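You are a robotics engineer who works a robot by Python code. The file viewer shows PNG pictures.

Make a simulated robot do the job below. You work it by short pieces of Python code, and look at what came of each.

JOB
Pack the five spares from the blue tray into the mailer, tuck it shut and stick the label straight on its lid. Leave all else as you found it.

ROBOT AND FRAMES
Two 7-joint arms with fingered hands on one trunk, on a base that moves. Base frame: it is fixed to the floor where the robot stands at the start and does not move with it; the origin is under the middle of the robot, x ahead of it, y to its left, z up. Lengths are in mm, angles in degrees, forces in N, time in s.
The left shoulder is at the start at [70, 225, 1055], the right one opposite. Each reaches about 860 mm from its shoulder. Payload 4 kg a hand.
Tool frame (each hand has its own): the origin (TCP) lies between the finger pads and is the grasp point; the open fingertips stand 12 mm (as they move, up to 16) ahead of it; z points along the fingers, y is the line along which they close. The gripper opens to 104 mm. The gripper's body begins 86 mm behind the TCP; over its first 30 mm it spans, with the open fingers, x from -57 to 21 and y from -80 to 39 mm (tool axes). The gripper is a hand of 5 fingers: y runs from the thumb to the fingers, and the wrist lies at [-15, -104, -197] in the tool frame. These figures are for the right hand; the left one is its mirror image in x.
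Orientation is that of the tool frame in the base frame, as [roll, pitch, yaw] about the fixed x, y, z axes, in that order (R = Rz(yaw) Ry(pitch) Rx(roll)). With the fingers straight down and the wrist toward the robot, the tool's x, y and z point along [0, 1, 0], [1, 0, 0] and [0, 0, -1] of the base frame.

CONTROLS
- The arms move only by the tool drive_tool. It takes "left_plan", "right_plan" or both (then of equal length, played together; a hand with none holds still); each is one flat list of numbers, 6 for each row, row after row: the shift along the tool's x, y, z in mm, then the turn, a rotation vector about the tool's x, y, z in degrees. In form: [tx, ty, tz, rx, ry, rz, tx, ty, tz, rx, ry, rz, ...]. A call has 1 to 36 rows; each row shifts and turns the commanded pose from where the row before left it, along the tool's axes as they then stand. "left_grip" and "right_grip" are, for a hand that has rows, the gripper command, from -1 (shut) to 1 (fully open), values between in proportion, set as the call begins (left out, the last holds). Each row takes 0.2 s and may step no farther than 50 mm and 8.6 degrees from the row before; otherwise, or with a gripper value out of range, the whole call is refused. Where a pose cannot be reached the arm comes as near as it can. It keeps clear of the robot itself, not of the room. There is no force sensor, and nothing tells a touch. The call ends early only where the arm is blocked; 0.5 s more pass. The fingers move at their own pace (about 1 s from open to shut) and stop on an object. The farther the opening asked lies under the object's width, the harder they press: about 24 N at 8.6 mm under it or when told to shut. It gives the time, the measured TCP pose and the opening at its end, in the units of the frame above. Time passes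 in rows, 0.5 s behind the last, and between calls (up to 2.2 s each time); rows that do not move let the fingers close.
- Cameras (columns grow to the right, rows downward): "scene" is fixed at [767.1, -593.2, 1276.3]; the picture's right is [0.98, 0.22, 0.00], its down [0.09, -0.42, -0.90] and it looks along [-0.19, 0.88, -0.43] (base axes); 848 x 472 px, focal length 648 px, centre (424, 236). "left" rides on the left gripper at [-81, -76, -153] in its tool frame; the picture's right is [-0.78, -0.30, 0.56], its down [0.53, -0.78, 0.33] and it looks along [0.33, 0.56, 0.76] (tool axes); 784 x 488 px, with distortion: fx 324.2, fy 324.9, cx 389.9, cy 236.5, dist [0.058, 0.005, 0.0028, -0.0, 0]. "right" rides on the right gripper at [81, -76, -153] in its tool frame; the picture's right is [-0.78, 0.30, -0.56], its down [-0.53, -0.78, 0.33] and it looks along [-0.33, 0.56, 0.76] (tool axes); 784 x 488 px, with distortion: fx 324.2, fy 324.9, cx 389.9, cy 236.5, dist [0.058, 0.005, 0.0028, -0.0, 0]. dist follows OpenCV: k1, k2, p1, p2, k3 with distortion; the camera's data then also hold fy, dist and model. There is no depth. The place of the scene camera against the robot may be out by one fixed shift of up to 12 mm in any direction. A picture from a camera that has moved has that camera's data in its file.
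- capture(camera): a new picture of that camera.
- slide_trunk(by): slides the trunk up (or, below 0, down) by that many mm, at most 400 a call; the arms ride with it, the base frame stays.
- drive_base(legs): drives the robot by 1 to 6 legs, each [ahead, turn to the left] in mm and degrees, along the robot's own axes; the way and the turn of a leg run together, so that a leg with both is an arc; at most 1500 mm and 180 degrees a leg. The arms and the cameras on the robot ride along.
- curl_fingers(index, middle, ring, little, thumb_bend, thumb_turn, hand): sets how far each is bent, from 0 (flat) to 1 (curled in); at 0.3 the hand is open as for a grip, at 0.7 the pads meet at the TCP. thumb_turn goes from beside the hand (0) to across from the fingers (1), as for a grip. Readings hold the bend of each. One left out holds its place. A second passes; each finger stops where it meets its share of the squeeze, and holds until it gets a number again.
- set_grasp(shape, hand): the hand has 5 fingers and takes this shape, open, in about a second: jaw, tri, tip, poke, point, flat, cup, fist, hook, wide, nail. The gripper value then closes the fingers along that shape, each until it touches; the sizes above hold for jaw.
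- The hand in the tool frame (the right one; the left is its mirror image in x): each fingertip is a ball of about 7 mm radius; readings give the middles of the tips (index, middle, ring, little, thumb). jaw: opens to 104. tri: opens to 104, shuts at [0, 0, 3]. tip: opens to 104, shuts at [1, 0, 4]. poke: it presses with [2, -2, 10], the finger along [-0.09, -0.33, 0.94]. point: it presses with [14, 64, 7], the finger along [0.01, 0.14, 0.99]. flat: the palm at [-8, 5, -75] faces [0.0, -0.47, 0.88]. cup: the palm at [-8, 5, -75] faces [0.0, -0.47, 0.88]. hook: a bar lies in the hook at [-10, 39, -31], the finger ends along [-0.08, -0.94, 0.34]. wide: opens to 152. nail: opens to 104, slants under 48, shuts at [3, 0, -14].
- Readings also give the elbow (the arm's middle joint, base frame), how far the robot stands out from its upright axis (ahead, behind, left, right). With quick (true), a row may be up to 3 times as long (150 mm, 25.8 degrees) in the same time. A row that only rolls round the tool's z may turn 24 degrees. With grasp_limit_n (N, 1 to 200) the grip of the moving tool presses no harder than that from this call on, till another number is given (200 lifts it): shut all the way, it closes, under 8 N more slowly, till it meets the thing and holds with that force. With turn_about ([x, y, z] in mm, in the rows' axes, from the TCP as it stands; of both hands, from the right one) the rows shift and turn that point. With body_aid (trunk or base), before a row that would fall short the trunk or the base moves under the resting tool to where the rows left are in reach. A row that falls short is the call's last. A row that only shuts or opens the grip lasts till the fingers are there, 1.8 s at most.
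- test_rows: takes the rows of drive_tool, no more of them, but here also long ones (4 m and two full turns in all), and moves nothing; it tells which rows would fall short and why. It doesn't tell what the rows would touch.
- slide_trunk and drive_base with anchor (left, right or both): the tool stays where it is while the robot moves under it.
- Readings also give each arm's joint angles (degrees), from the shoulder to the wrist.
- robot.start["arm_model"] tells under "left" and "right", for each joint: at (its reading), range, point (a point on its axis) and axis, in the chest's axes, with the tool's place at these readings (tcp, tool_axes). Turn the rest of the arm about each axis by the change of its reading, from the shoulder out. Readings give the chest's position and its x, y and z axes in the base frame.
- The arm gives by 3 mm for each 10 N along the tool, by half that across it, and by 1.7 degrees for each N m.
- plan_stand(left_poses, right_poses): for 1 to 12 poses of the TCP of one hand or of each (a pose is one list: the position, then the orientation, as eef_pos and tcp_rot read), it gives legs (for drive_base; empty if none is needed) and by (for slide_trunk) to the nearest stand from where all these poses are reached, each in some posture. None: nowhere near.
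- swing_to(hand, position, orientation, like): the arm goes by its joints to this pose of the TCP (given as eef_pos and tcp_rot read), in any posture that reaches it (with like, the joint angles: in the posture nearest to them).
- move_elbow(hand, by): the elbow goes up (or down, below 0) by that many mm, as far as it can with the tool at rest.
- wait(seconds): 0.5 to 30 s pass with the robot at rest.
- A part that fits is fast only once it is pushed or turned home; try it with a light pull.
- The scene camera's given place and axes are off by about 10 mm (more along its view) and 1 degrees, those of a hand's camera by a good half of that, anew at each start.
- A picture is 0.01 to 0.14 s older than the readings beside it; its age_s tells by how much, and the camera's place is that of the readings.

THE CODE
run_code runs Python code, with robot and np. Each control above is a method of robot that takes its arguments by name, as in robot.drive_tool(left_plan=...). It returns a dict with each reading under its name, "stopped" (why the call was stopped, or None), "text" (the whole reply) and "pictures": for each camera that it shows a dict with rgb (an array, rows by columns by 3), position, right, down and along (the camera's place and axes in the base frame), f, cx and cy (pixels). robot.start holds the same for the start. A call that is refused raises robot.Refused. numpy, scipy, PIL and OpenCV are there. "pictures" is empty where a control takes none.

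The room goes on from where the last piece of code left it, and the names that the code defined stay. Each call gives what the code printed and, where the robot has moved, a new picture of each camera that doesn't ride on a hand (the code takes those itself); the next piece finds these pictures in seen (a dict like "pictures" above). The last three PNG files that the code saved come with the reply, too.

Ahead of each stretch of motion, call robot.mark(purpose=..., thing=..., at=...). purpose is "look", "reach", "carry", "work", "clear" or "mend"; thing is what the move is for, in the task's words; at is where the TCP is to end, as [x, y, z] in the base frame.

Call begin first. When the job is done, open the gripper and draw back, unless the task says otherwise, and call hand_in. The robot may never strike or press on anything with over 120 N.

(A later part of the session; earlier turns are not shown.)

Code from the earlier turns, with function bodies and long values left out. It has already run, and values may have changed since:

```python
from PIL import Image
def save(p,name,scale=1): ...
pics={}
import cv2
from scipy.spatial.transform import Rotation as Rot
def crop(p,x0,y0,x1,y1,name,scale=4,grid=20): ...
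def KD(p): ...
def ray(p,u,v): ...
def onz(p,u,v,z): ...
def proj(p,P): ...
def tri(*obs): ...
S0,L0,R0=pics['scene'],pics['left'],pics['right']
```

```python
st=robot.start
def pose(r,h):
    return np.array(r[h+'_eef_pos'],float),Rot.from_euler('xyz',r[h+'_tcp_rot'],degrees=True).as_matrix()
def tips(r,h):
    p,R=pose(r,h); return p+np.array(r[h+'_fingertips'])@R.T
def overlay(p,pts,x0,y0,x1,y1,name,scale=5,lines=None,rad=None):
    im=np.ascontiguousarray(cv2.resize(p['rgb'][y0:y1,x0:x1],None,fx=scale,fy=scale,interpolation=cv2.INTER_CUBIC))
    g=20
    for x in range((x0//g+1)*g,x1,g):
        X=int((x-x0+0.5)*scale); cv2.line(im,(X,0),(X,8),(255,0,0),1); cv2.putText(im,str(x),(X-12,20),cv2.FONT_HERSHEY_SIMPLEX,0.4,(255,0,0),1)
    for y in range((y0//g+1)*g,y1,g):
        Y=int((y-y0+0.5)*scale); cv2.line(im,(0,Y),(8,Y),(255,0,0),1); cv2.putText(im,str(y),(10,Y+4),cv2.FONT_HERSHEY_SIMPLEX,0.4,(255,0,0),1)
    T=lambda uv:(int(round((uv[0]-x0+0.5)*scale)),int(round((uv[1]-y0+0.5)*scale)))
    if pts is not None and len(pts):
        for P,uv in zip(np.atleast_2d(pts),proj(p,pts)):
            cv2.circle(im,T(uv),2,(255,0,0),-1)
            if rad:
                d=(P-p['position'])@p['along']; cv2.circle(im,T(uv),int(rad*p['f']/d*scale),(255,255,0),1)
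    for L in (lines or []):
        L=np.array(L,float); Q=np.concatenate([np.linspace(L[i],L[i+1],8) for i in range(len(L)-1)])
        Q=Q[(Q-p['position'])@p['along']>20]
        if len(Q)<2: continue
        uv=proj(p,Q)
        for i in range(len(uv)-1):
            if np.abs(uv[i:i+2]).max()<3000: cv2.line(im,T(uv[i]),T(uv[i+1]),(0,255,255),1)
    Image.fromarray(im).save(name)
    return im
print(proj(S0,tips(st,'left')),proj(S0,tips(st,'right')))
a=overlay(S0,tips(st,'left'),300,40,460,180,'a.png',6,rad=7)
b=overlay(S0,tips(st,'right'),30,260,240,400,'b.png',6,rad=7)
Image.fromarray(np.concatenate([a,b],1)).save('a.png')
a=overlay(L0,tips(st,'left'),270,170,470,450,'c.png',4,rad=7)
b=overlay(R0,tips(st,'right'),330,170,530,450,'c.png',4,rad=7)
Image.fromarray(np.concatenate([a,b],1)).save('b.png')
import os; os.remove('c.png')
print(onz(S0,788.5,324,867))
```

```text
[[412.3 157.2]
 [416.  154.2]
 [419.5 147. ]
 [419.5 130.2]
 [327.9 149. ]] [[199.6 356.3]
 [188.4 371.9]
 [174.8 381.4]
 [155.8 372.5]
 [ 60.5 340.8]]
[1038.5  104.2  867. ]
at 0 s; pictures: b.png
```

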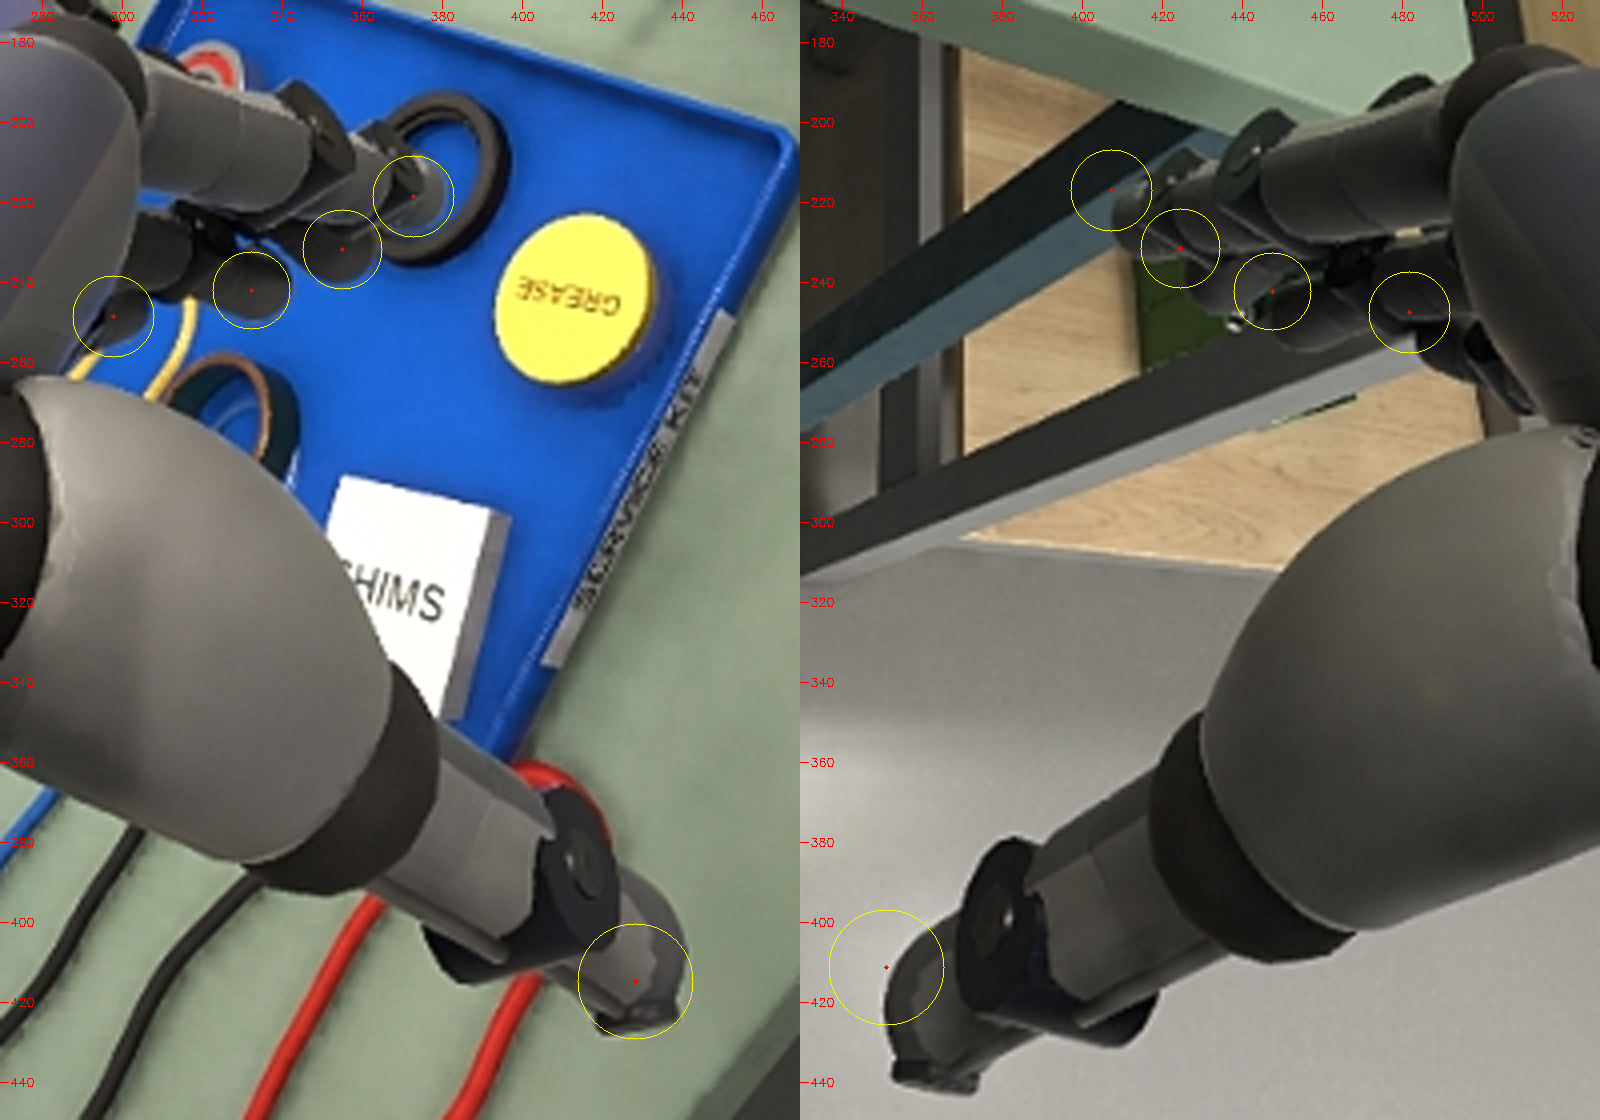

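View /workdir/runs/start0/a.png

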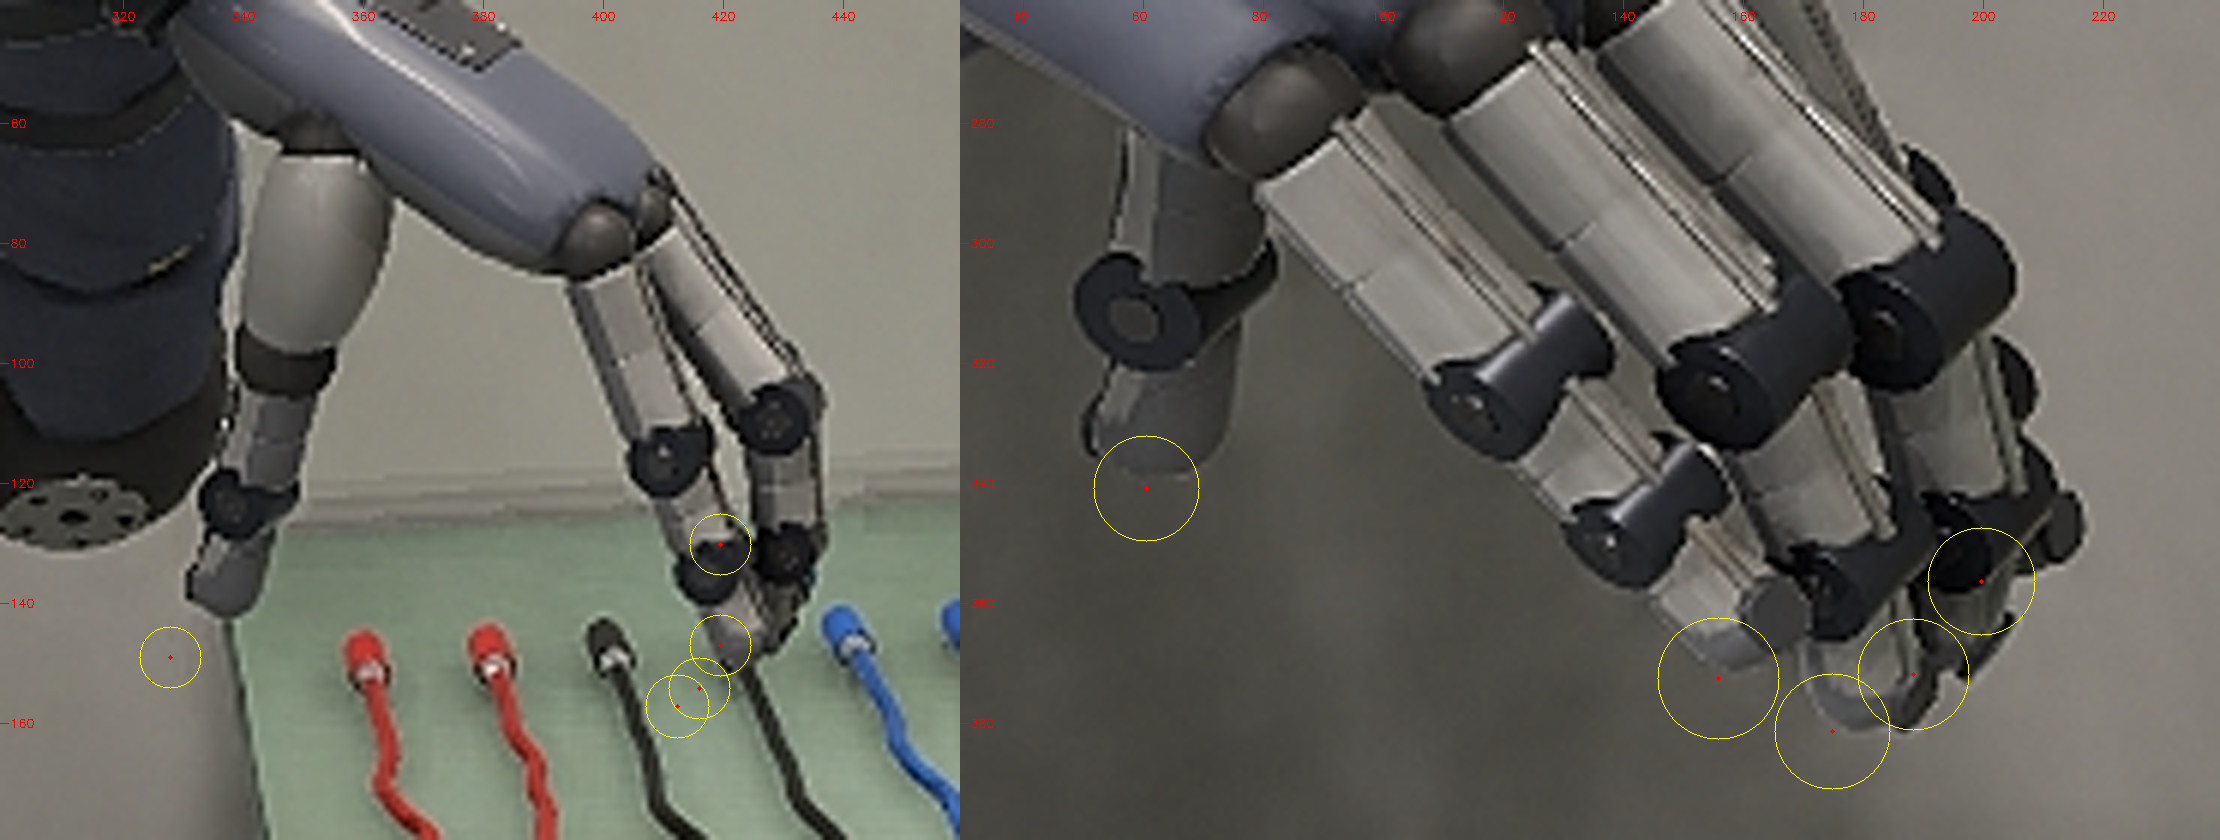

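```python
from scipy.optimize import least_squares
# camera corrections: rotvec (rad) and shift (mm) in the camera's own axes
CAL={'scene':np.zeros(6),'left':np.zeros(6),'right':np.zeros(6)}
def corr(p,c):
    M=np.stack([p['right'],p['down'],p['along']],1)
    U,_,Vt=np.linalg.svd(M);M=U@Vt
    M2=M@Rot.from_rotvec(c[:3]).as_matrix()
    q=dict(p);q['position']=np.array(p['position'])+M@c[3:];q['right'],q['down'],q['along']=M2.T
    return q
for k in pics: pics[k]['cam']=k
def C(p): return corr(p,CAL[p['cam']])
tl,tr=tips(st,'left'),tips(st,'right')
KNOWN=[(S0,tl[4],337.5,137,1.2),(S0,tl[0],421.5,145.5,1.2),(S0,tr[4],64,330,1.5),(S0,tr[3],158.5,362.5,1.5),(S0,tr[2],179.5,371.5,1.5),
 (L0,tl[0],371,216.5,1.5),(L0,tl[1],353.5,230.5,1.5),(L0,tl[2],332.5,240,1.5),(L0,tl[3],297,246.5,1.5),(L0,tl[4],427.5,410,3),
 (R0,tr[0],417,224,1.5),(R0,tr[1],435,238.5,1.5),(R0,tr[2],456,248,1.5),(R0,tr[3],492,255,2),(R0,tr[4],365,420,3)]
FREE={'wingLtip':[(S0,519.5,120.5),(L0,305,72)],'shimA':[(S0,464.8,206),(L0,355.2,288.3)],'shimB':[(S0,437.5,215.3),(L0,392,297)],
 'hingeL':[(S0,531,222),(L0,424.5,93)]}
# box: centre x,y, table z, heading, depth, width, height
def boxpt(b,a,l,h):
    c,s=np.cos(b[3]),np.sin(b[3]); A=a*b[4]/2;Lq=l*b[5]/2
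    return np.array([b[0]+c*A-s*Lq,b[1]+s*A+c*Lq,b[2]+h*b[6]])
BOXOBS=[(S0,(-1,1,1),409.7,229.8),(L0,(-1,1,1),541.8,151),(S0,(-1,1,0),410.5,290),(L0,(-1,1,0),559.3,196.3),(L0,(1,1,1),416.5,101.8),(L0,(1,1,0),449.5,146),
 (S0,(-1,-1,1),447,338.5),(R0,(-1,-1,1),352.3,46),(S0,(-1,-1,0),446.3,409.3),(R0,(-1,-1,0),318.5,101.3),(S0,(1,-1,1),606.3,323),(S0,(1,-1,0),595.3,392.5)]
def solve(verbose=True):
    global BOX,PTS
    names=list(FREE)
    x0=np.concatenate([CAL['scene'],CAL['left'],CAL['right'],[707,0,867,np.radians(22),148,229,79]]+[tri(*[(C(p),u,v) for p,u,v in FREE[n]])[0] for n in names])
    def res(x):
        cal={'scene':x[:6],'left':x[6:12],'right':x[12:18]};b=x[18:25];r=[];cache={}
        def cp(p):
            if id(p) not in cache: cache[id(p)]=corr(p,cal[p['cam']])
            return cache[id(p)]
        r+=list(x[:3]/np.radians(0.8))+list(x[3:6]/10)
        for o in (6,12): r+=list(x[o:o+3]/np.radians(0.5))+list(x[o+3:o+6]/4)
        for p,P,u,v,s in KNOWN: r+=list((proj(cp(p),P)[0]-[u,v])/s)
        for p,k,u,v in BOXOBS: r+=list((proj(cp(p),boxpt(b,*k))[0]-[u,v])/0.8)
        for i,n in enumerate(names):
            for p,u,v in FREE[n]: r+=list((proj(cp(p),x[25+3*i:28+3*i])[0]-[u,v])/0.8)
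        return np.array(r)
    s=least_squares(res,x0,x_scale='jac',loss='soft_l1',f_scale=1.5)
    x=s.x
    CAL['scene'],CAL['left'],CAL['right']=x[:6].copy(),x[6:12].copy(),x[12:18].copy();BOX=x[18:25].copy()
    PTS={n:x[25+3*i:28+3*i] for i,n in enumerate(names)}
    sd=np.sqrt(np.diag(np.linalg.inv(s.jac.T@s.jac)))
    if verbose:
        for k in CAL: print(k,np.round(np.degrees(CAL[k][:3]),2).tolist(),CAL[k][3:])
        print('box',BOX,np.degrees(BOX[3]),'sd',sd[18:25]);print(PTS);print('rms',np.sqrt(np.mean(s.fun**2)));print(s.fun)
solve()
```

```text
scene [-0.56, -0.76, -0.07] [-1.9  5.  15.4]
left [0.18, 0.13, -0.14] [ 0.3  1.8 -2.1]
right [0.43, -0.15, -0.16] [-6.3 -2.9 -1.6]
box [699.9   1.2 860.4   0.4 144.6 219.2  79.1] 22.680146474218173 sd [1.4 1.  1.4 0.  1.  1.6 0.9]
{'wingLtip': array([ 700.8,  181.6, 1046.8]), 'shimA': array([617.4, 302.5, 876.1]), 'shimB': array([584.1, 261.2, 875.4]), 'hingeL': array([725.7, 119.8, 941.9])}
rms 0.5577551703015264
[-0.7 -1.  -0.1 -0.2  0.5  1.5  0.4  0.3 -0.3  0.1  0.4 -0.5  0.9 -0.3 -0.3 -1.6 -0.7 -0.4 -0.9  0.1  0.7 -0.2 -0.3 -0.2  0.7 -0.3 -0.1 -0.1  0.5
  0.4  0.5 -0.3 -0.6  0.2  0.2  0.1 -0.6 -0.   0.2  0.1 -0.6 -0.1  0.6  0.7 -0.3 -0.2  0.  -0.3  0.2  0.5 -0.1 -0.5  0.4 -1.3  0.3  1.2  0.5  0.4
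 -0.4 -0.9  0.1  0.2 -0.7 -0.6 -0.2  1.2  0.6  0.4 -0.7 -0.7  0.6 -0.1  0.1 -0.3  0.2  0.1  0.2 -0.2  0.2  0.1 -0.   0.  -0.  -0.  -0.9  1.1 -1.1
 -0.5]
at 0 s; pictures: none, as the robot has not moved
```

```python
def Bframe():
    c,s=np.cos(BOX[3]),np.sin(BOX[3]); return np.array([BOX[0],BOX[1],BOX[2]]),np.array([[c,-s,0],[s,c,0],[0,0,1]])
def toB(P): o,R=Bframe(); return (np.array(P)-o)@R
def frB(Q): o,R=Bframe(); return o+np.array(Q,float)@R.T
def onplaneB(p,u,v,axis,val):
    o,d=ray(C(p),u,v); ob=toB(o); db=d@Bframe()[1]; return ob+db*(val-ob[axis])/db[axis]
print('hingeL',toB(PTS['hingeL']),'wingLtip',toB(PTS['wingLtip']))
for n,(u,v),l in [('hingeR',(599,314),-99),('creaseL',(541,109),103),('creaseR',(619.5,170),-103),('wingrootL',(539.5,116),99),('wingrootR',(618.5,180.5),-99),('tuckL',(555,46),85),('tuckR',(617,75),-85)]:
    print(n,onplaneB(S0,u,v,1,l))
for n,(u,v) in [('creaseL',(541,109)),('creaseR',(619.5,170)),('wingrootL',(539.5,116)),('wingrootR',(618.5,180.5)),('hingeR',(599,314)),('hingeL',(531,222))]:
    print(n,onplaneB(S0,u,v,0,70))
print('wing L pts from left cam')
for uv in [(305,72),(344,110),(380,113),(405,107),(424,93),(322,0),(360,0)]:
    print(uv,[onplaneB(L0,*uv,2,h) for h in (80,130,186)])
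print('wing R tip',[onplaneB(S0,655.5,243,2,h) for h in (180,186,192)])
print('notch',onplaneB(L0,639,31,2,79),onplaneB(L0,657,22,0,-71))
print('inner wall L top',onplaneB(L0,422,96,2,79),onplaneB(L0,544,141,2,79))
print('tray')
for n,uv,h in [('FRc',(469,205),14),('BRc',(316,156),14),('grease',(413,244),22),('oring',(376,215),8),('bearing',(321,190),12),('bush',(322,276),18),('shimA',(355.2,288.3),15),('shimB',(392,297),15)]:
    q=onplaneB(L0,*uv,2,h);print(n,q,frB(q))
print('tray FL',onplaneB(S0,399.5,200,2,14))
print('disp',onplaneB(S0,788.5,324,2,0),onplaneB(S0,848,374,2,0),[onplaneB(S0,789.5,277.7,2,h) for h in (50,60,70,80)],[onplaneB(S0,844.5,319.5,2,h) for h in (50,60,70,80)])
print('edge',onplaneB(S0,390,470,2,0),onplaneB(S0,338,143,2,0),onplaneB(R0,470,200,2,0),onplaneB(R0,497,197,2,0),onplaneB(R0,467,0,2,0))
print('wall',onplaneB(S0,835,262,2,0))
print('robot',toB([0,0,860]))
crop(S0,390,170,540,240,'a.png',10)
```

```text
hingeL [69.6 99.5 81.5] wingLtip [ 70.4 166.1 186.5]
hingeR [ 70.2 -99.   81.5]
creaseL [ 73.4 103.  216.7]
creaseR [  69.  -103.   221.5]
wingrootL [ 70.8  99.  210.1]
wingrootR [ 71.5 -99.  210.8]
tuckL [ 76.7  85.  286.6]
tuckR [ 65.4 -85.  293.8]
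creaseL [ 70.   93.7 219.3]
creaseR [  70.  -101.1  220.8]
wingrootL [ 70.   96.7 210.8]
wingrootR [  70.  -101.8  212. ]
hingeR [ 70.  -99.4  81.8]
hingeL [70.  98.5 83.1]
wing L pts from left cam
(305, 72) [array([317.6, 131.1,  80. ]), array([201.6, 147.6, 130. ]), array([ 71.7, 166. , 186. ])]
(344, 110) [array([172.8, 151.8,  80. ]), array([ 89.6, 163.6, 130. ]), array([ -3.6, 176.7, 186. ])]
(380, 113) [array([110.6, 135.8,  80. ]), array([ 41.5, 151.2, 130. ]), array([-35.9, 168.4, 186. ])]
(405, 107) [array([ 81.9, 119.1,  80. ]), array([ 19.3, 138.3, 130. ]), array([-50.8, 159.7, 186. ])]
(424, 93) [array([70.6, 99. , 80. ]), array([ 10.6, 122.7, 130. ]), array([-56.6, 149.3, 186. ])]
(322, 0) [array([409.,  17.,  80.]), array([272.4,  59.3, 130. ]), array([119.3, 106.6, 186. ])]
(360, 0) [array([299. ,   9.1,  80. ]), array([187.2,  53.2, 130. ]), array([ 62.1, 102.6, 186. ])]
wing R tip [array([  80.5, -154. ,  180. ]), array([  73.9, -164.9,  186. ]), array([  67.3, -175.8,  192. ])]
notch [-71.7  13.2  79. ] [-71.   -4.9  66.4]
inner wall L top [ 71.6 102.   79. ] [-68.8 102.5  79. ]
tray
FRc [-10.9 159.7  14. ] [628.3 144.4 874.4]
BRc [271.7 220.8  14. ] [865.4 309.7 874.4]
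grease [  8.9 226.6  22. ] [620.8 213.7 882.4]
oring [ 92.4 230.2   8. ] [696.3 249.2 868.4]
bearing [211.  255.2  12. ] [796.2 318.  872.4]
bush [ 93.9 332.7  18. ] [658.3 344.4 878.4]
shimA [ 40.9 310.1  15. ] [618.  303.1 875.4]
shimB [ -6.6 284.6  15. ] [584.1 261.2 875.4]
tray FL [-53.3 353.4  14. ]
disp [327.5 -37.2   0. ] [ 327.2 -125.9    0. ] [array([326.9, -21.5,  50. ]), array([312.9, -36.7,  60. ]), array([299., -52.,  70.]), array([285.1, -67.2,  80. ])] [array([ 325.3, -104.5,   50. ]), array([ 311.4, -117.4,   60. ]), array([ 297.6, -130.3,   70. ]), array([ 283.7, -143.2,   80. ])]
edge [-131.5 -172.     0. ] [-132.   698.1    0. ] [-129.  -341.7    0. ] [-105.1 -404.9    0. ] [ 361.  -408.3    0. ]
wall [481.6  81.4   0. ]
robot [-646.2  268.7   -0.4]
at 0 s; pictures: a.png
```

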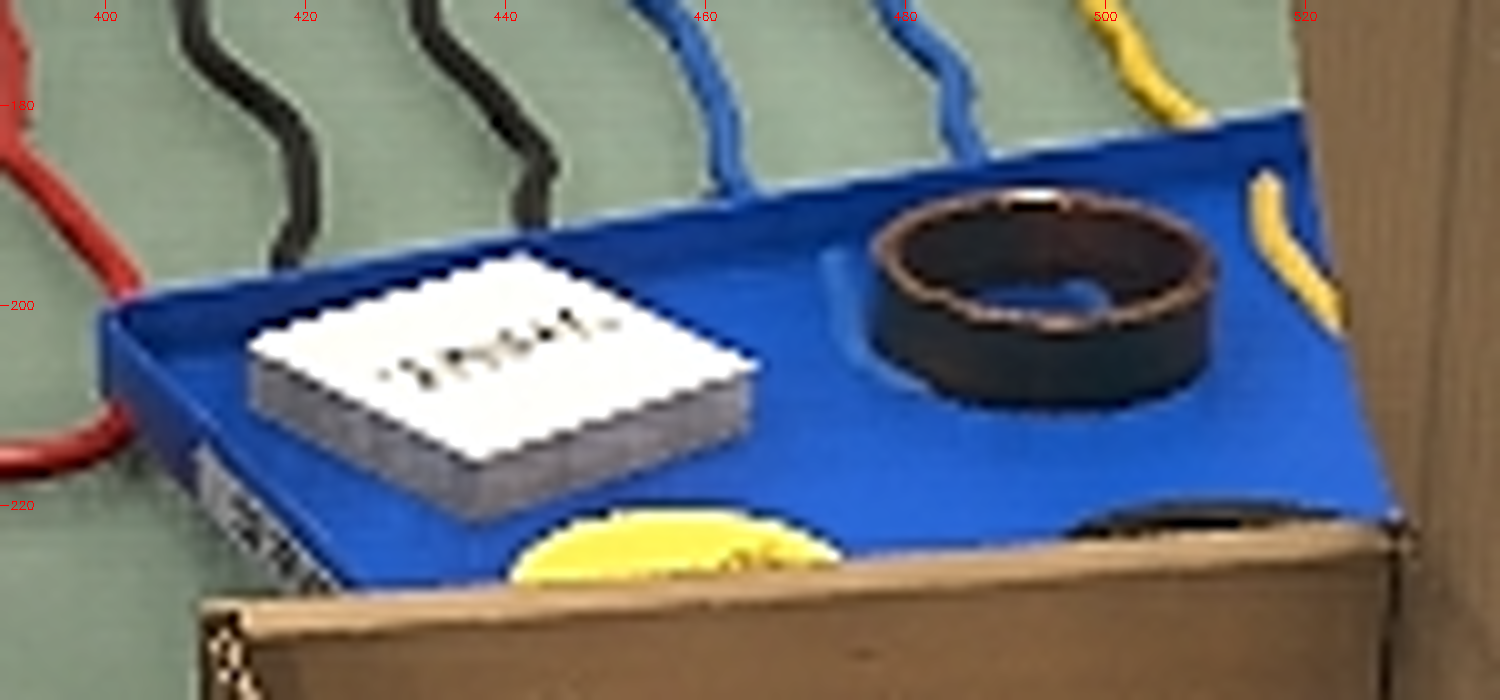

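```python
AM=robot.start['arm_model']
def rv(v): return Rot.from_rotvec(v).as_matrix()
def rodr(ax,t):
    K=np.array([[0,-ax[2],ax[1]],[ax[2],0,-ax[0]],[-ax[1],ax[0],0]]);return np.eye(3)+np.sin(t)*K+(1-np.cos(t))*K@K
def fk(h,q):
    m=AM[h];R=np.eye(3);t=np.zeros(3);P=[];A=[]
    for i in range(7):
        ax=np.array(m['axis'][i]);ax=ax/np.linalg.norm(ax);pt=np.array(m['point'][i])
        P.append(R@pt+t);A.append(R@ax)
        Ri=rodr(ax,np.radians(q[i]-m['at'][i]));t=t+R@(pt-Ri@pt);R=R@Ri
    return R@np.array(m['tcp'])+t,R@np.array(m['tool_axes']).T,np.array(P),np.array(A)
def ik(h,p,R,q0,chest,it=80):
    cp,cR=chest;p=(p-cp)@cR;R=cR.T@R;q=np.array(q0,float);rg=np.array(AM[h]['range'])
    for k in range(it):
        P,Rm,Pj,A=fk(h,q)
        e=np.concatenate([p-P,200*Rot.from_matrix(R@Rm.T).as_rotvec()])
        if np.linalg.norm(e)<0.3 and k>3: break
        J=np.concatenate([np.cross(A,P-Pj).T,200*A.T])
        Ji=J.T@np.linalg.inv(J@J.T+100*np.eye(6))
        mid=rg.mean(1);g=-((q-mid)/(rg[:,1]-mid))**5*0.05
        dq=Ji@e+((np.eye(7)-Ji@J)@g if k<it-20 else 0)
        dq*=min(1,0.3/np.abs(dq).max())
        q=np.clip(q+np.degrees(dq),rg[:,0],rg[:,1])
    return q,np.linalg.norm(e),cp+Pj@cR.T
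def Rz(d): return rv([0,0,np.radians(d)])
def Ry(d): return rv([0,np.radians(d),0])
def Rx(d): return rv([np.radians(d),0,0])
DOWN=np.array([[0,1,0],[1,0,0],[0,0,-1.]]).T
def Rdown(head,tilt=0,roll=0):  # box-frame heading; tilt>0: fingers point forward
    return Bframe()[1]@Rz(head)@Ry(-tilt)@Rx(roll)@DOWN
def Ryz(y,z):
    z=np.array(z,float);z/=np.linalg.norm(z);y=np.array(y,float);y-=z*(y@z);y/=np.linalg.norm(y)
    return Bframe()[1]@np.stack([np.cross(y,z),y,z],1)
def hd(d): return np.array([np.cos(np.radians(d)),np.sin(np.radians(d)),0])
tests=[('left','bearing',[211,255,14],Rdown(-30)),('left','grease',[9,227,14],Rdown(-10)),('left','shims',[0,330,14],Rdown(28)),('left','drop',[0,-30,16],Rdown(-10)),
('left','wing',[80,170,160],Ryz(hd(28),hd(-62))),('right','wing',[80,-170,160],Ryz(hd(-28),hd(62))),('right','tuck',[-60,-40,100],Rdown(0)),('right','tuck30',[-60,-40,100],Rdown(0,30)),('right','label',[310,-80,65],Rdown(0,45)),('right','label0',[310,-80,65],Rdown(0,0))]
for a,l,dz in [(-510,40,120),(-510,40,200),(-480,40,200),(-480,80,160)]:
    ch=(frB([a,l,0])*[1,1,0]+[0,0,1055+dz],Bframe()[1]);print(a,l,dz)
    for h,n,P,R in tests:
        q,e,Pj=ik(h,frB(P),R,[40,30,-20,90,40,-60,30],ch);print('  ',h,n,np.round(q),round(e,1),'elbow',toB(Pj[3]))
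# hand geometry from the scene picture (left index, thumb)
p,R=pose(st,'left')
def ontool(pic,u,v,xv):
    o,d=ray(C(pic),u,v);o=(o-p)@R;d=d@R;return o+d*(xv-o[0])/d[0]
for n,uv,x in [('mcp',(398,79),-10),('pip',(410,115),-16),('dip',(417,134),-14),('tip',(421.5,145.5),-6),('th0',(352,60),0),('th1',(347,100),0),('th2',(339,123),-8),('tht',(337.5,137),0),('mid mcp',(408,72),8),('mid pip',(428,109),2),('camA',(265,8),-81),('camB',(283,22),-81)]:
    print(n,ontool(S0,*uv,x))
print('fixture',onplaneB(S0,700,211,2,0),onplaneB(S0,640,215,2,0),onplaneB(S0,712,195,2,0),'disp top',onplaneB(S0,803,268,0,327))
```

```text
-510 40 120
   left bearing [ 58.  24. -39.  58.  55. -65. -16.] 0.1 elbow [-171.8  388.5  166.3]
   left grease [ 29.  38. -33. 118.  31. -85.  34.] 0.0 elbow [-295.7  460.2   90.4]
   left shims [  23.   40.  -24.  119.   16. -100.   58.] 0.0 elbow [-321.8  469.2   83.3]
   left drop [ 41.   2. -55. 100.   8. -97.  49.] 0.0 elbow [-212.8  257.2   74.8]
   left wing [  8.  10.  -1. 115.  44. -37.  63.] 0.1 elbow [-375.8  320.1   -4.8]
   right wing [  7.  19.   7. 112.  62. -37.  55.] 0.0 elbow [-383.5 -294.3    8. ]
   right tuck [  50.   25.  -52.  130.   28. -115.   65.] 0.0 elbow [-199.9 -312.3  126.8]
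   right tuck30 [ 20.  21. -50. 141. -24. -95.  47.] 0.0 elbow [-320.1 -286.4   23.9]
   right label [ 44.   2. -23.  60. -28. -27.  46.] 0.0 elbow [-196.5 -189.7   91.5]
   right label0 [ 79.   0. -55.  21.  40. -55.  21.] 12.6 elbow [-114.9 -131.4  291.1]
-510 40 200
   left bearing [ 54.  21. -39.  49.  56. -55. -22.] 0.0 elbow [-178.1  371.6  223.6]
   left grease [ 21.  36. -34. 111.  24. -73.  32.] 0.0 elbow [-327.6  450.4  145.2]
   left shims [ 15.  37. -26. 113.   9. -88.  59.] 0.0 elbow [-354.4  456.1  138.9]
   left drop [ 33.   2. -56.  94.   2. -85.  48.] 0.0 elbow [-250.9  259.4  123.7]
   left wing [  3.  13.  -6. 106.  58. -23.  48.] 0.0 elbow [-404.1  340.    74.8]
   right wing [  2.  21.   2. 102.  80. -26.  34.] 0.0 elbow [-409.9 -302.1   87.1]
   right tuck [  30.   22.  -47.  127.   10. -106.   53.] 0.0 elbow [-272.6 -294.5  131.7]
   right tuck30 [  4.  21. -47. 133. -34. -76.  49.] 0.0 elbow [-404.1 -287.2   82.4]
   right label [ 41.  -9.  -1.  46. -56.  -9.  50.] 0.1 elbow [-209.8 -133.2  163.4]
   right label0 [ 73.   1. -64.  21.  44. -47.  25.] 23.9 elbow [-121.2 -130.6  327.4]
-480 40 200
   left bearing [ 48.  26. -39.  61.  53. -58. -16.] 0.1 elbow [-173.1  396.6  205.6]
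   left grease [ 16.  38. -34. 117.  22. -74.  34.] 0.0 elbow [-318.9  460.3  144.1]
   left shims [ 10.  39. -24. 118.   8. -89.  61.] 0.0 elbow [-347.9  466.2  139.9]
   left drop [ 30.   3. -57.  99.  -1. -88.  49.] 0.0 elbow [-236.   264.   113.7]
   left wing [ -2.  14.  -5. 111.  57. -22.  50.] 0.0 elbow [-403.3  343.3   73.6]
   right wing [ -4.  22.   3. 108.  80. -25.  35.] 0.1 elbow [-409.8 -308.2   88. ]
   right tuck [  27.   22.  -49.  133.    8. -109.   54.] 0.0 elbow [-255.4 -296.9  124.9]
   right tuck30 [ -0.  21. -49. 137. -38. -77.  50.] 0.1 elbow [-398.5 -290.5   81.7]
   right label [ 35.  -4. -12.  58. -44. -16.  48.] 0.0 elbow [-207.4 -158.2  135.1]
   right label0 [ 70.  -1. -40.  22.  25. -51.  19.] 0.1 elbow [ -95.7 -163.6  295.2]
-480 80 160
   left bearing [ 51.  24. -40.  67.  50. -63.  -8.] 0.0 elbow [-161.5  426.7  174.1]
   left grease [ 23.  34. -38. 121.  21. -84.  38.] 0.0 elbow [-283.7  478.7  103.4]
   left shims [  17.   35.  -29.  123.    8. -100.   62.] 0.1 elbow [-313.8  487.5   96.4]
   left drop [ 36.  -3. -59.  97.   1. -94.  51.] 0.0 elbow [-209.7  268.3   94.4]
   left wing [  0.   6.  -6. 117.  40. -30.  61.] 0.0 elbow [-388.6  339.7   26.6]
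   right wing [ -2.  23.  11. 110.  80. -33.  40.] 0.0 elbow [-401.  -279.4   52.9]
   right tuck [  31.   28.  -42.  138.   18. -113.   54.] 0.0 elbow [-242.5 -289.7  109.3]
   right tuck30 [  0.  25. -41. 144. -29. -81.  44.] 11.1 elbow [-394.4 -271.5   49.8]
   right label [ 36.   5. -19.  67. -26. -23.  41.] 0.0 elbow [-203.  -169.9   98.4]
   right label0 [ 69.   6. -39.  33.  28. -59.  18.] 0.0 elbow [ -96.9 -164.9  251.1]
mcp [-10.   29.  -80.9]
pip [-16.   45.  -38.5]
dip [-14.   53.2 -14.1]
tip [-6.  57.   3.3]
th0 [  0.  -32.5 -99.5]
th1 [  0.  -42.1 -48.7]
th2 [ -8.  -52.  -20.1]
tht [  0.  -58.4   1.5]
mid mcp [  8.   37.1 -86. ]
mid pip [  2.   63.8 -42.4]
camA [ -81.  -102.5 -168.9]
camB [ -81.   -82.6 -154.6]
fixture [397.7 262.4   0. ] [300.9 264.6  -0. ] [451.1 317.6  -0. ] disp top [327.  -35.5  69.8]
at 0 s; pictures: none, as the robot has not moved
```

```python
LOG=[]
def cap(c):
    r=robot.capture(camera=c);p=r['pictures'][c];p['cam']=c;p['r']={k:v for k,v in r.items() if k not in('pictures','text')};LOG.append(p);return p
def show(r,keys=('eef_pos','tcp_rot','width','joint angles')):
    print('t',r.get('time_s'),'stopped',r.get('stopped'))
    for h in('left','right'):
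        if h+'_eef_pos' in r: print(' ',h,'B',toB(r[h+'_eef_pos']),*[r.get(h+'_'+k) for k in keys])
goal=frB([-500,55,0]);d=np.hypot(*goal[:2]);ang=np.degrees(np.arctan2(goal[1],goal[0]));print(goal,d,ang)
endL=goal*[1,1,0]+Rz(22.7)@np.array([520.8,196.1,1207])
robot.mark(purpose='reach',thing='spares in the blue tray',at=[float(x) for x in endL])
r=robot.slide_trunk(by=200);show(r);print(r['chest position'],r['robot x, y, heading'])
L1=cap('left');R1=cap('right');S1=cap('scene')
save(L1,'a.png',2);save(R1,'b.png',2)
```

```text
[ 217.3 -140.8  860.4] 258.97659232453634 -32.94391044799832
t 3.2 stopped None
  left B [-90.2 247.4 345.1] [521.3, 194.7, 1205.5] [-179.9, -0.1, 90.1] 103.7 [72.6, 37.7, -37.0, 114.9, 55.5, -115.0, 49.5]
  right B [-321.  -127.6  320. ] [452.9, -240.3, 1180.4] [-180.0, 0.1, 89.9] 103.8 [62.6, 49.9, -27.7, 130.3, 63.6, -115.1, 53.0]
[-0.1, 0.4, 1253.7] [-0.6, 0.0, -0.3]
at 3 s; pictures: scene, a.png, b.png
```

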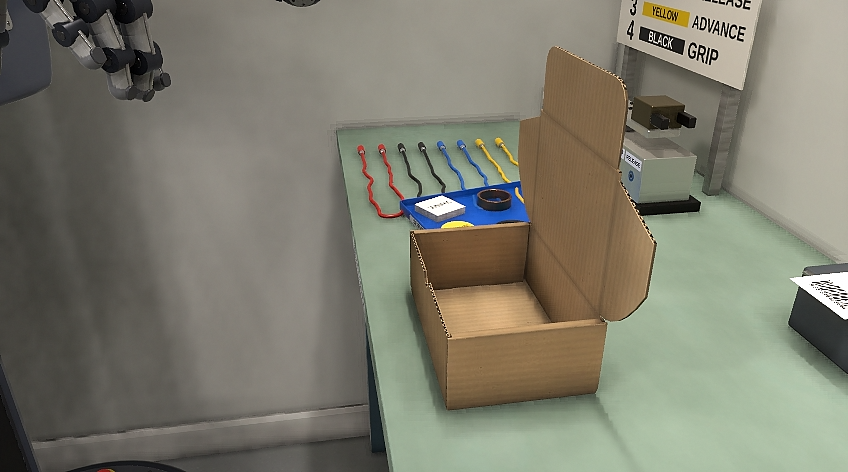

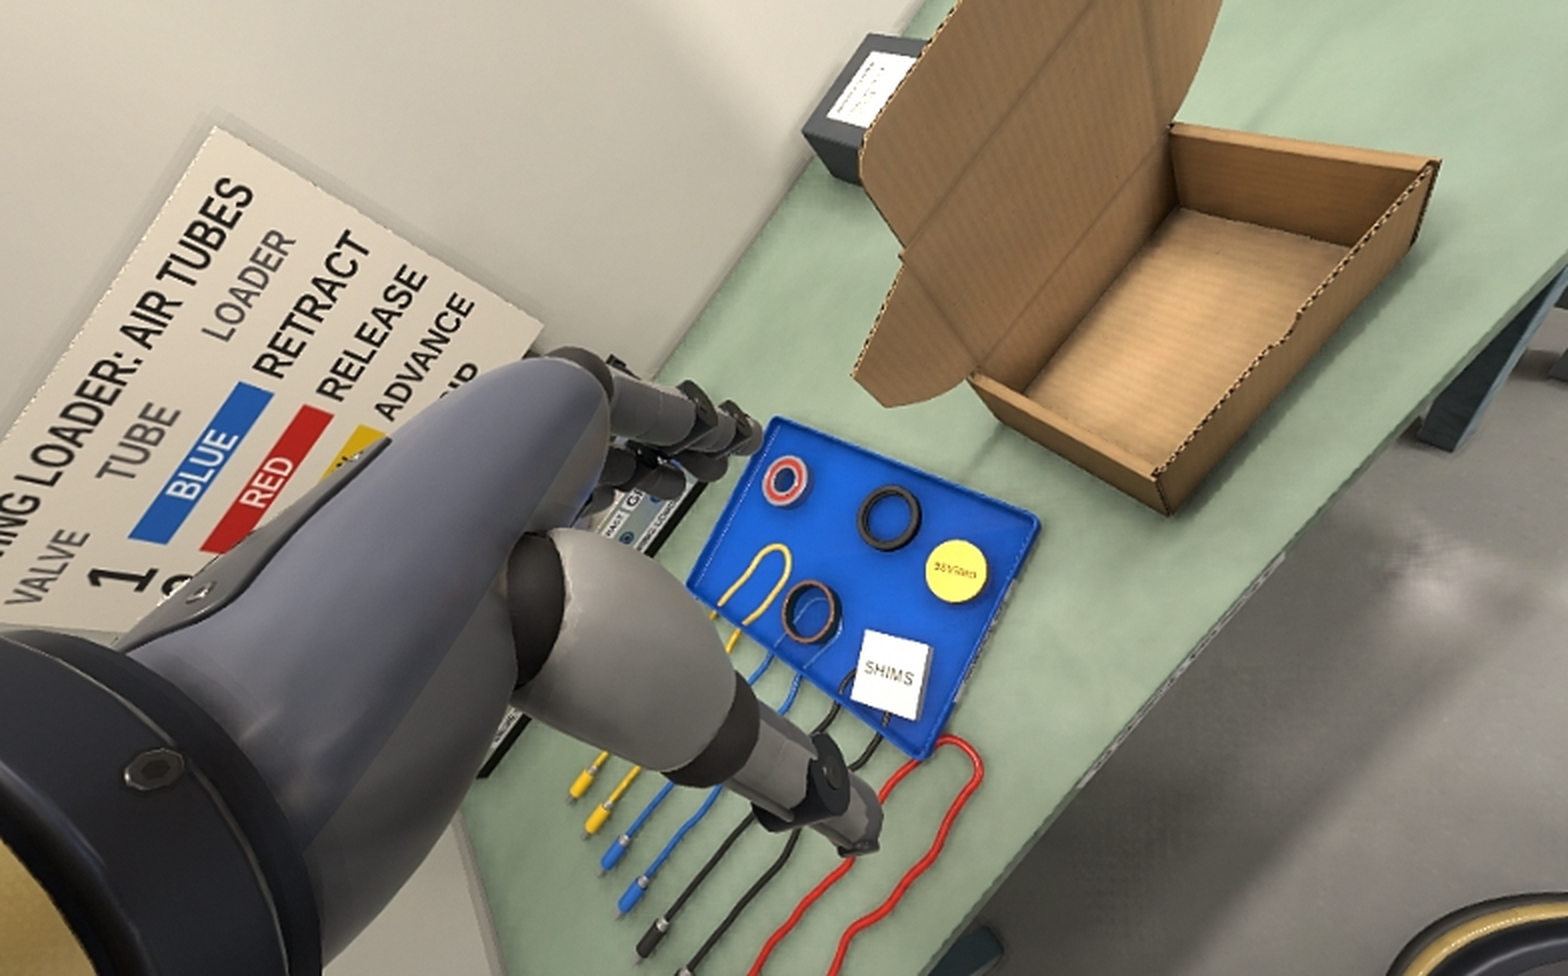

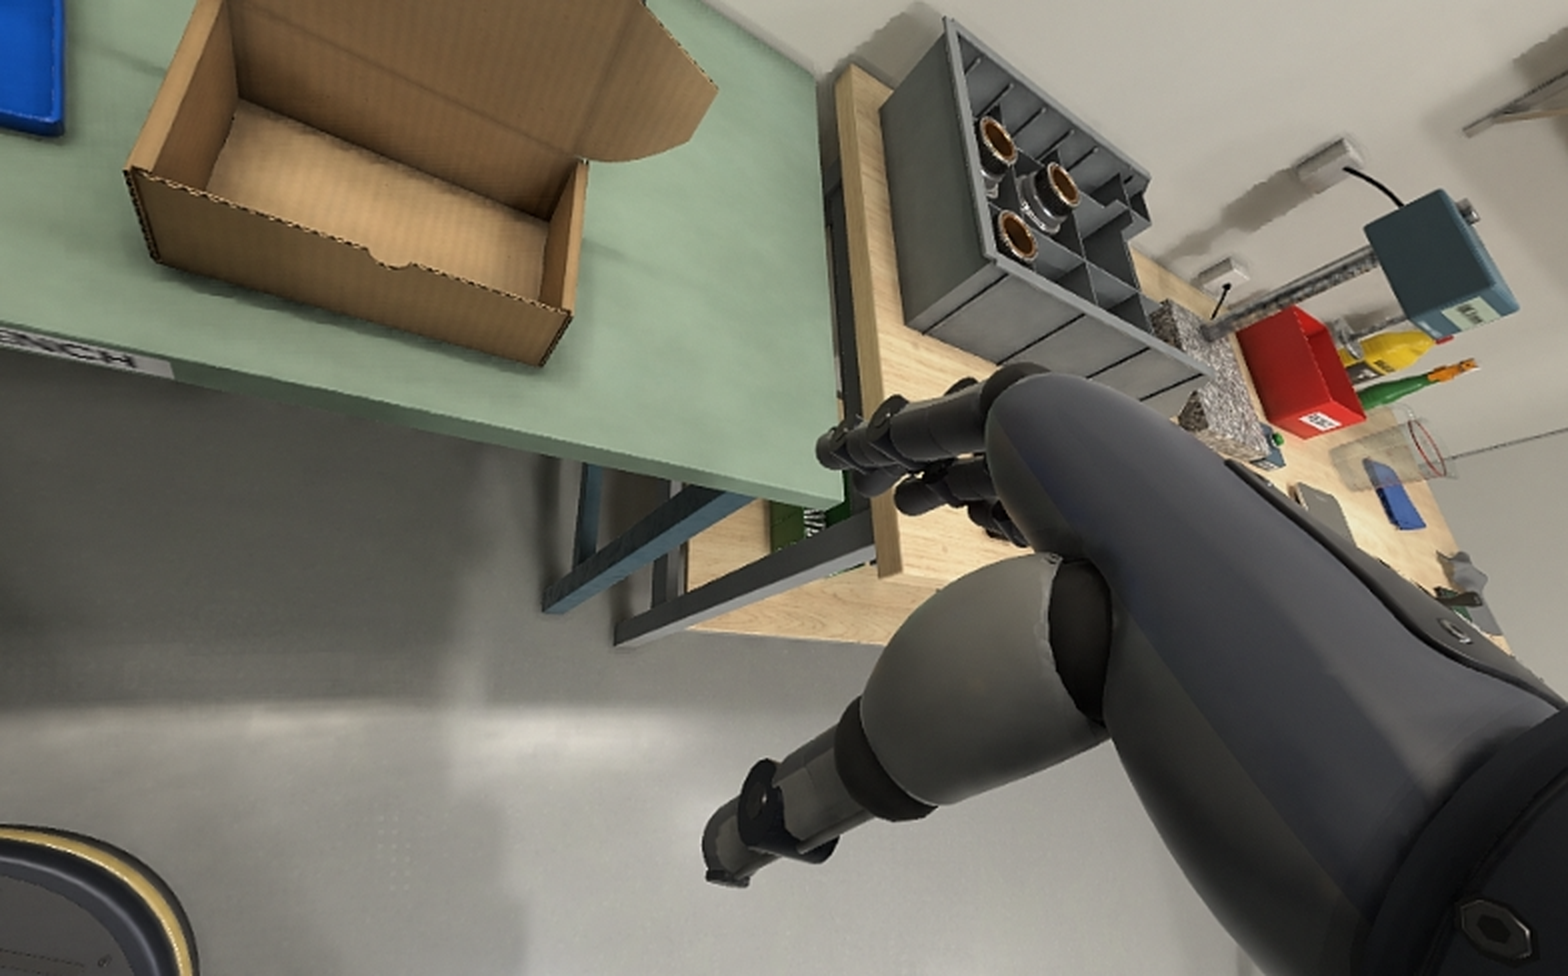

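```python
for n,o in [('bin corner',[(C(R1),497,130),(C(R0),607,50)]),('bin far',[(C(R1),606,188),(C(R0),713,143)]),('bin foot',[(C(R1),455,162),(C(R0),531,106)])]:
    X,e=tri(*o);print(n,X,toB(X),e)
print('wood corner',[frB(onplaneB(R1,450,286,2,h)) for h in (20,40,60)])
crop(L1,390,0,730,270,'a.png',5)
crop(L1,335,195,530,390,'b.png',7)
crop(R1,50,0,370,195,'c.png',5)
```

```text
bin corner [ 978.  -419.3 1022.5] [  94.4 -495.2  162.1] [0.4, 0.4]
bin far [1131.2 -802.1 1029.3] [  88.2 -907.5  169. ] [1.6, 1.6]
bin foot [ 991.1 -427.2  892. ] [ 103.5 -507.5   31.6] [1.4, 1.4]
wood corner [array([ 695.9, -505. ,  880.4]), array([ 681.8, -489.4,  900.4]), array([ 667.8, -473.9,  920.4])]
at 3 s; pictures: a.png, b.png, c.png
```

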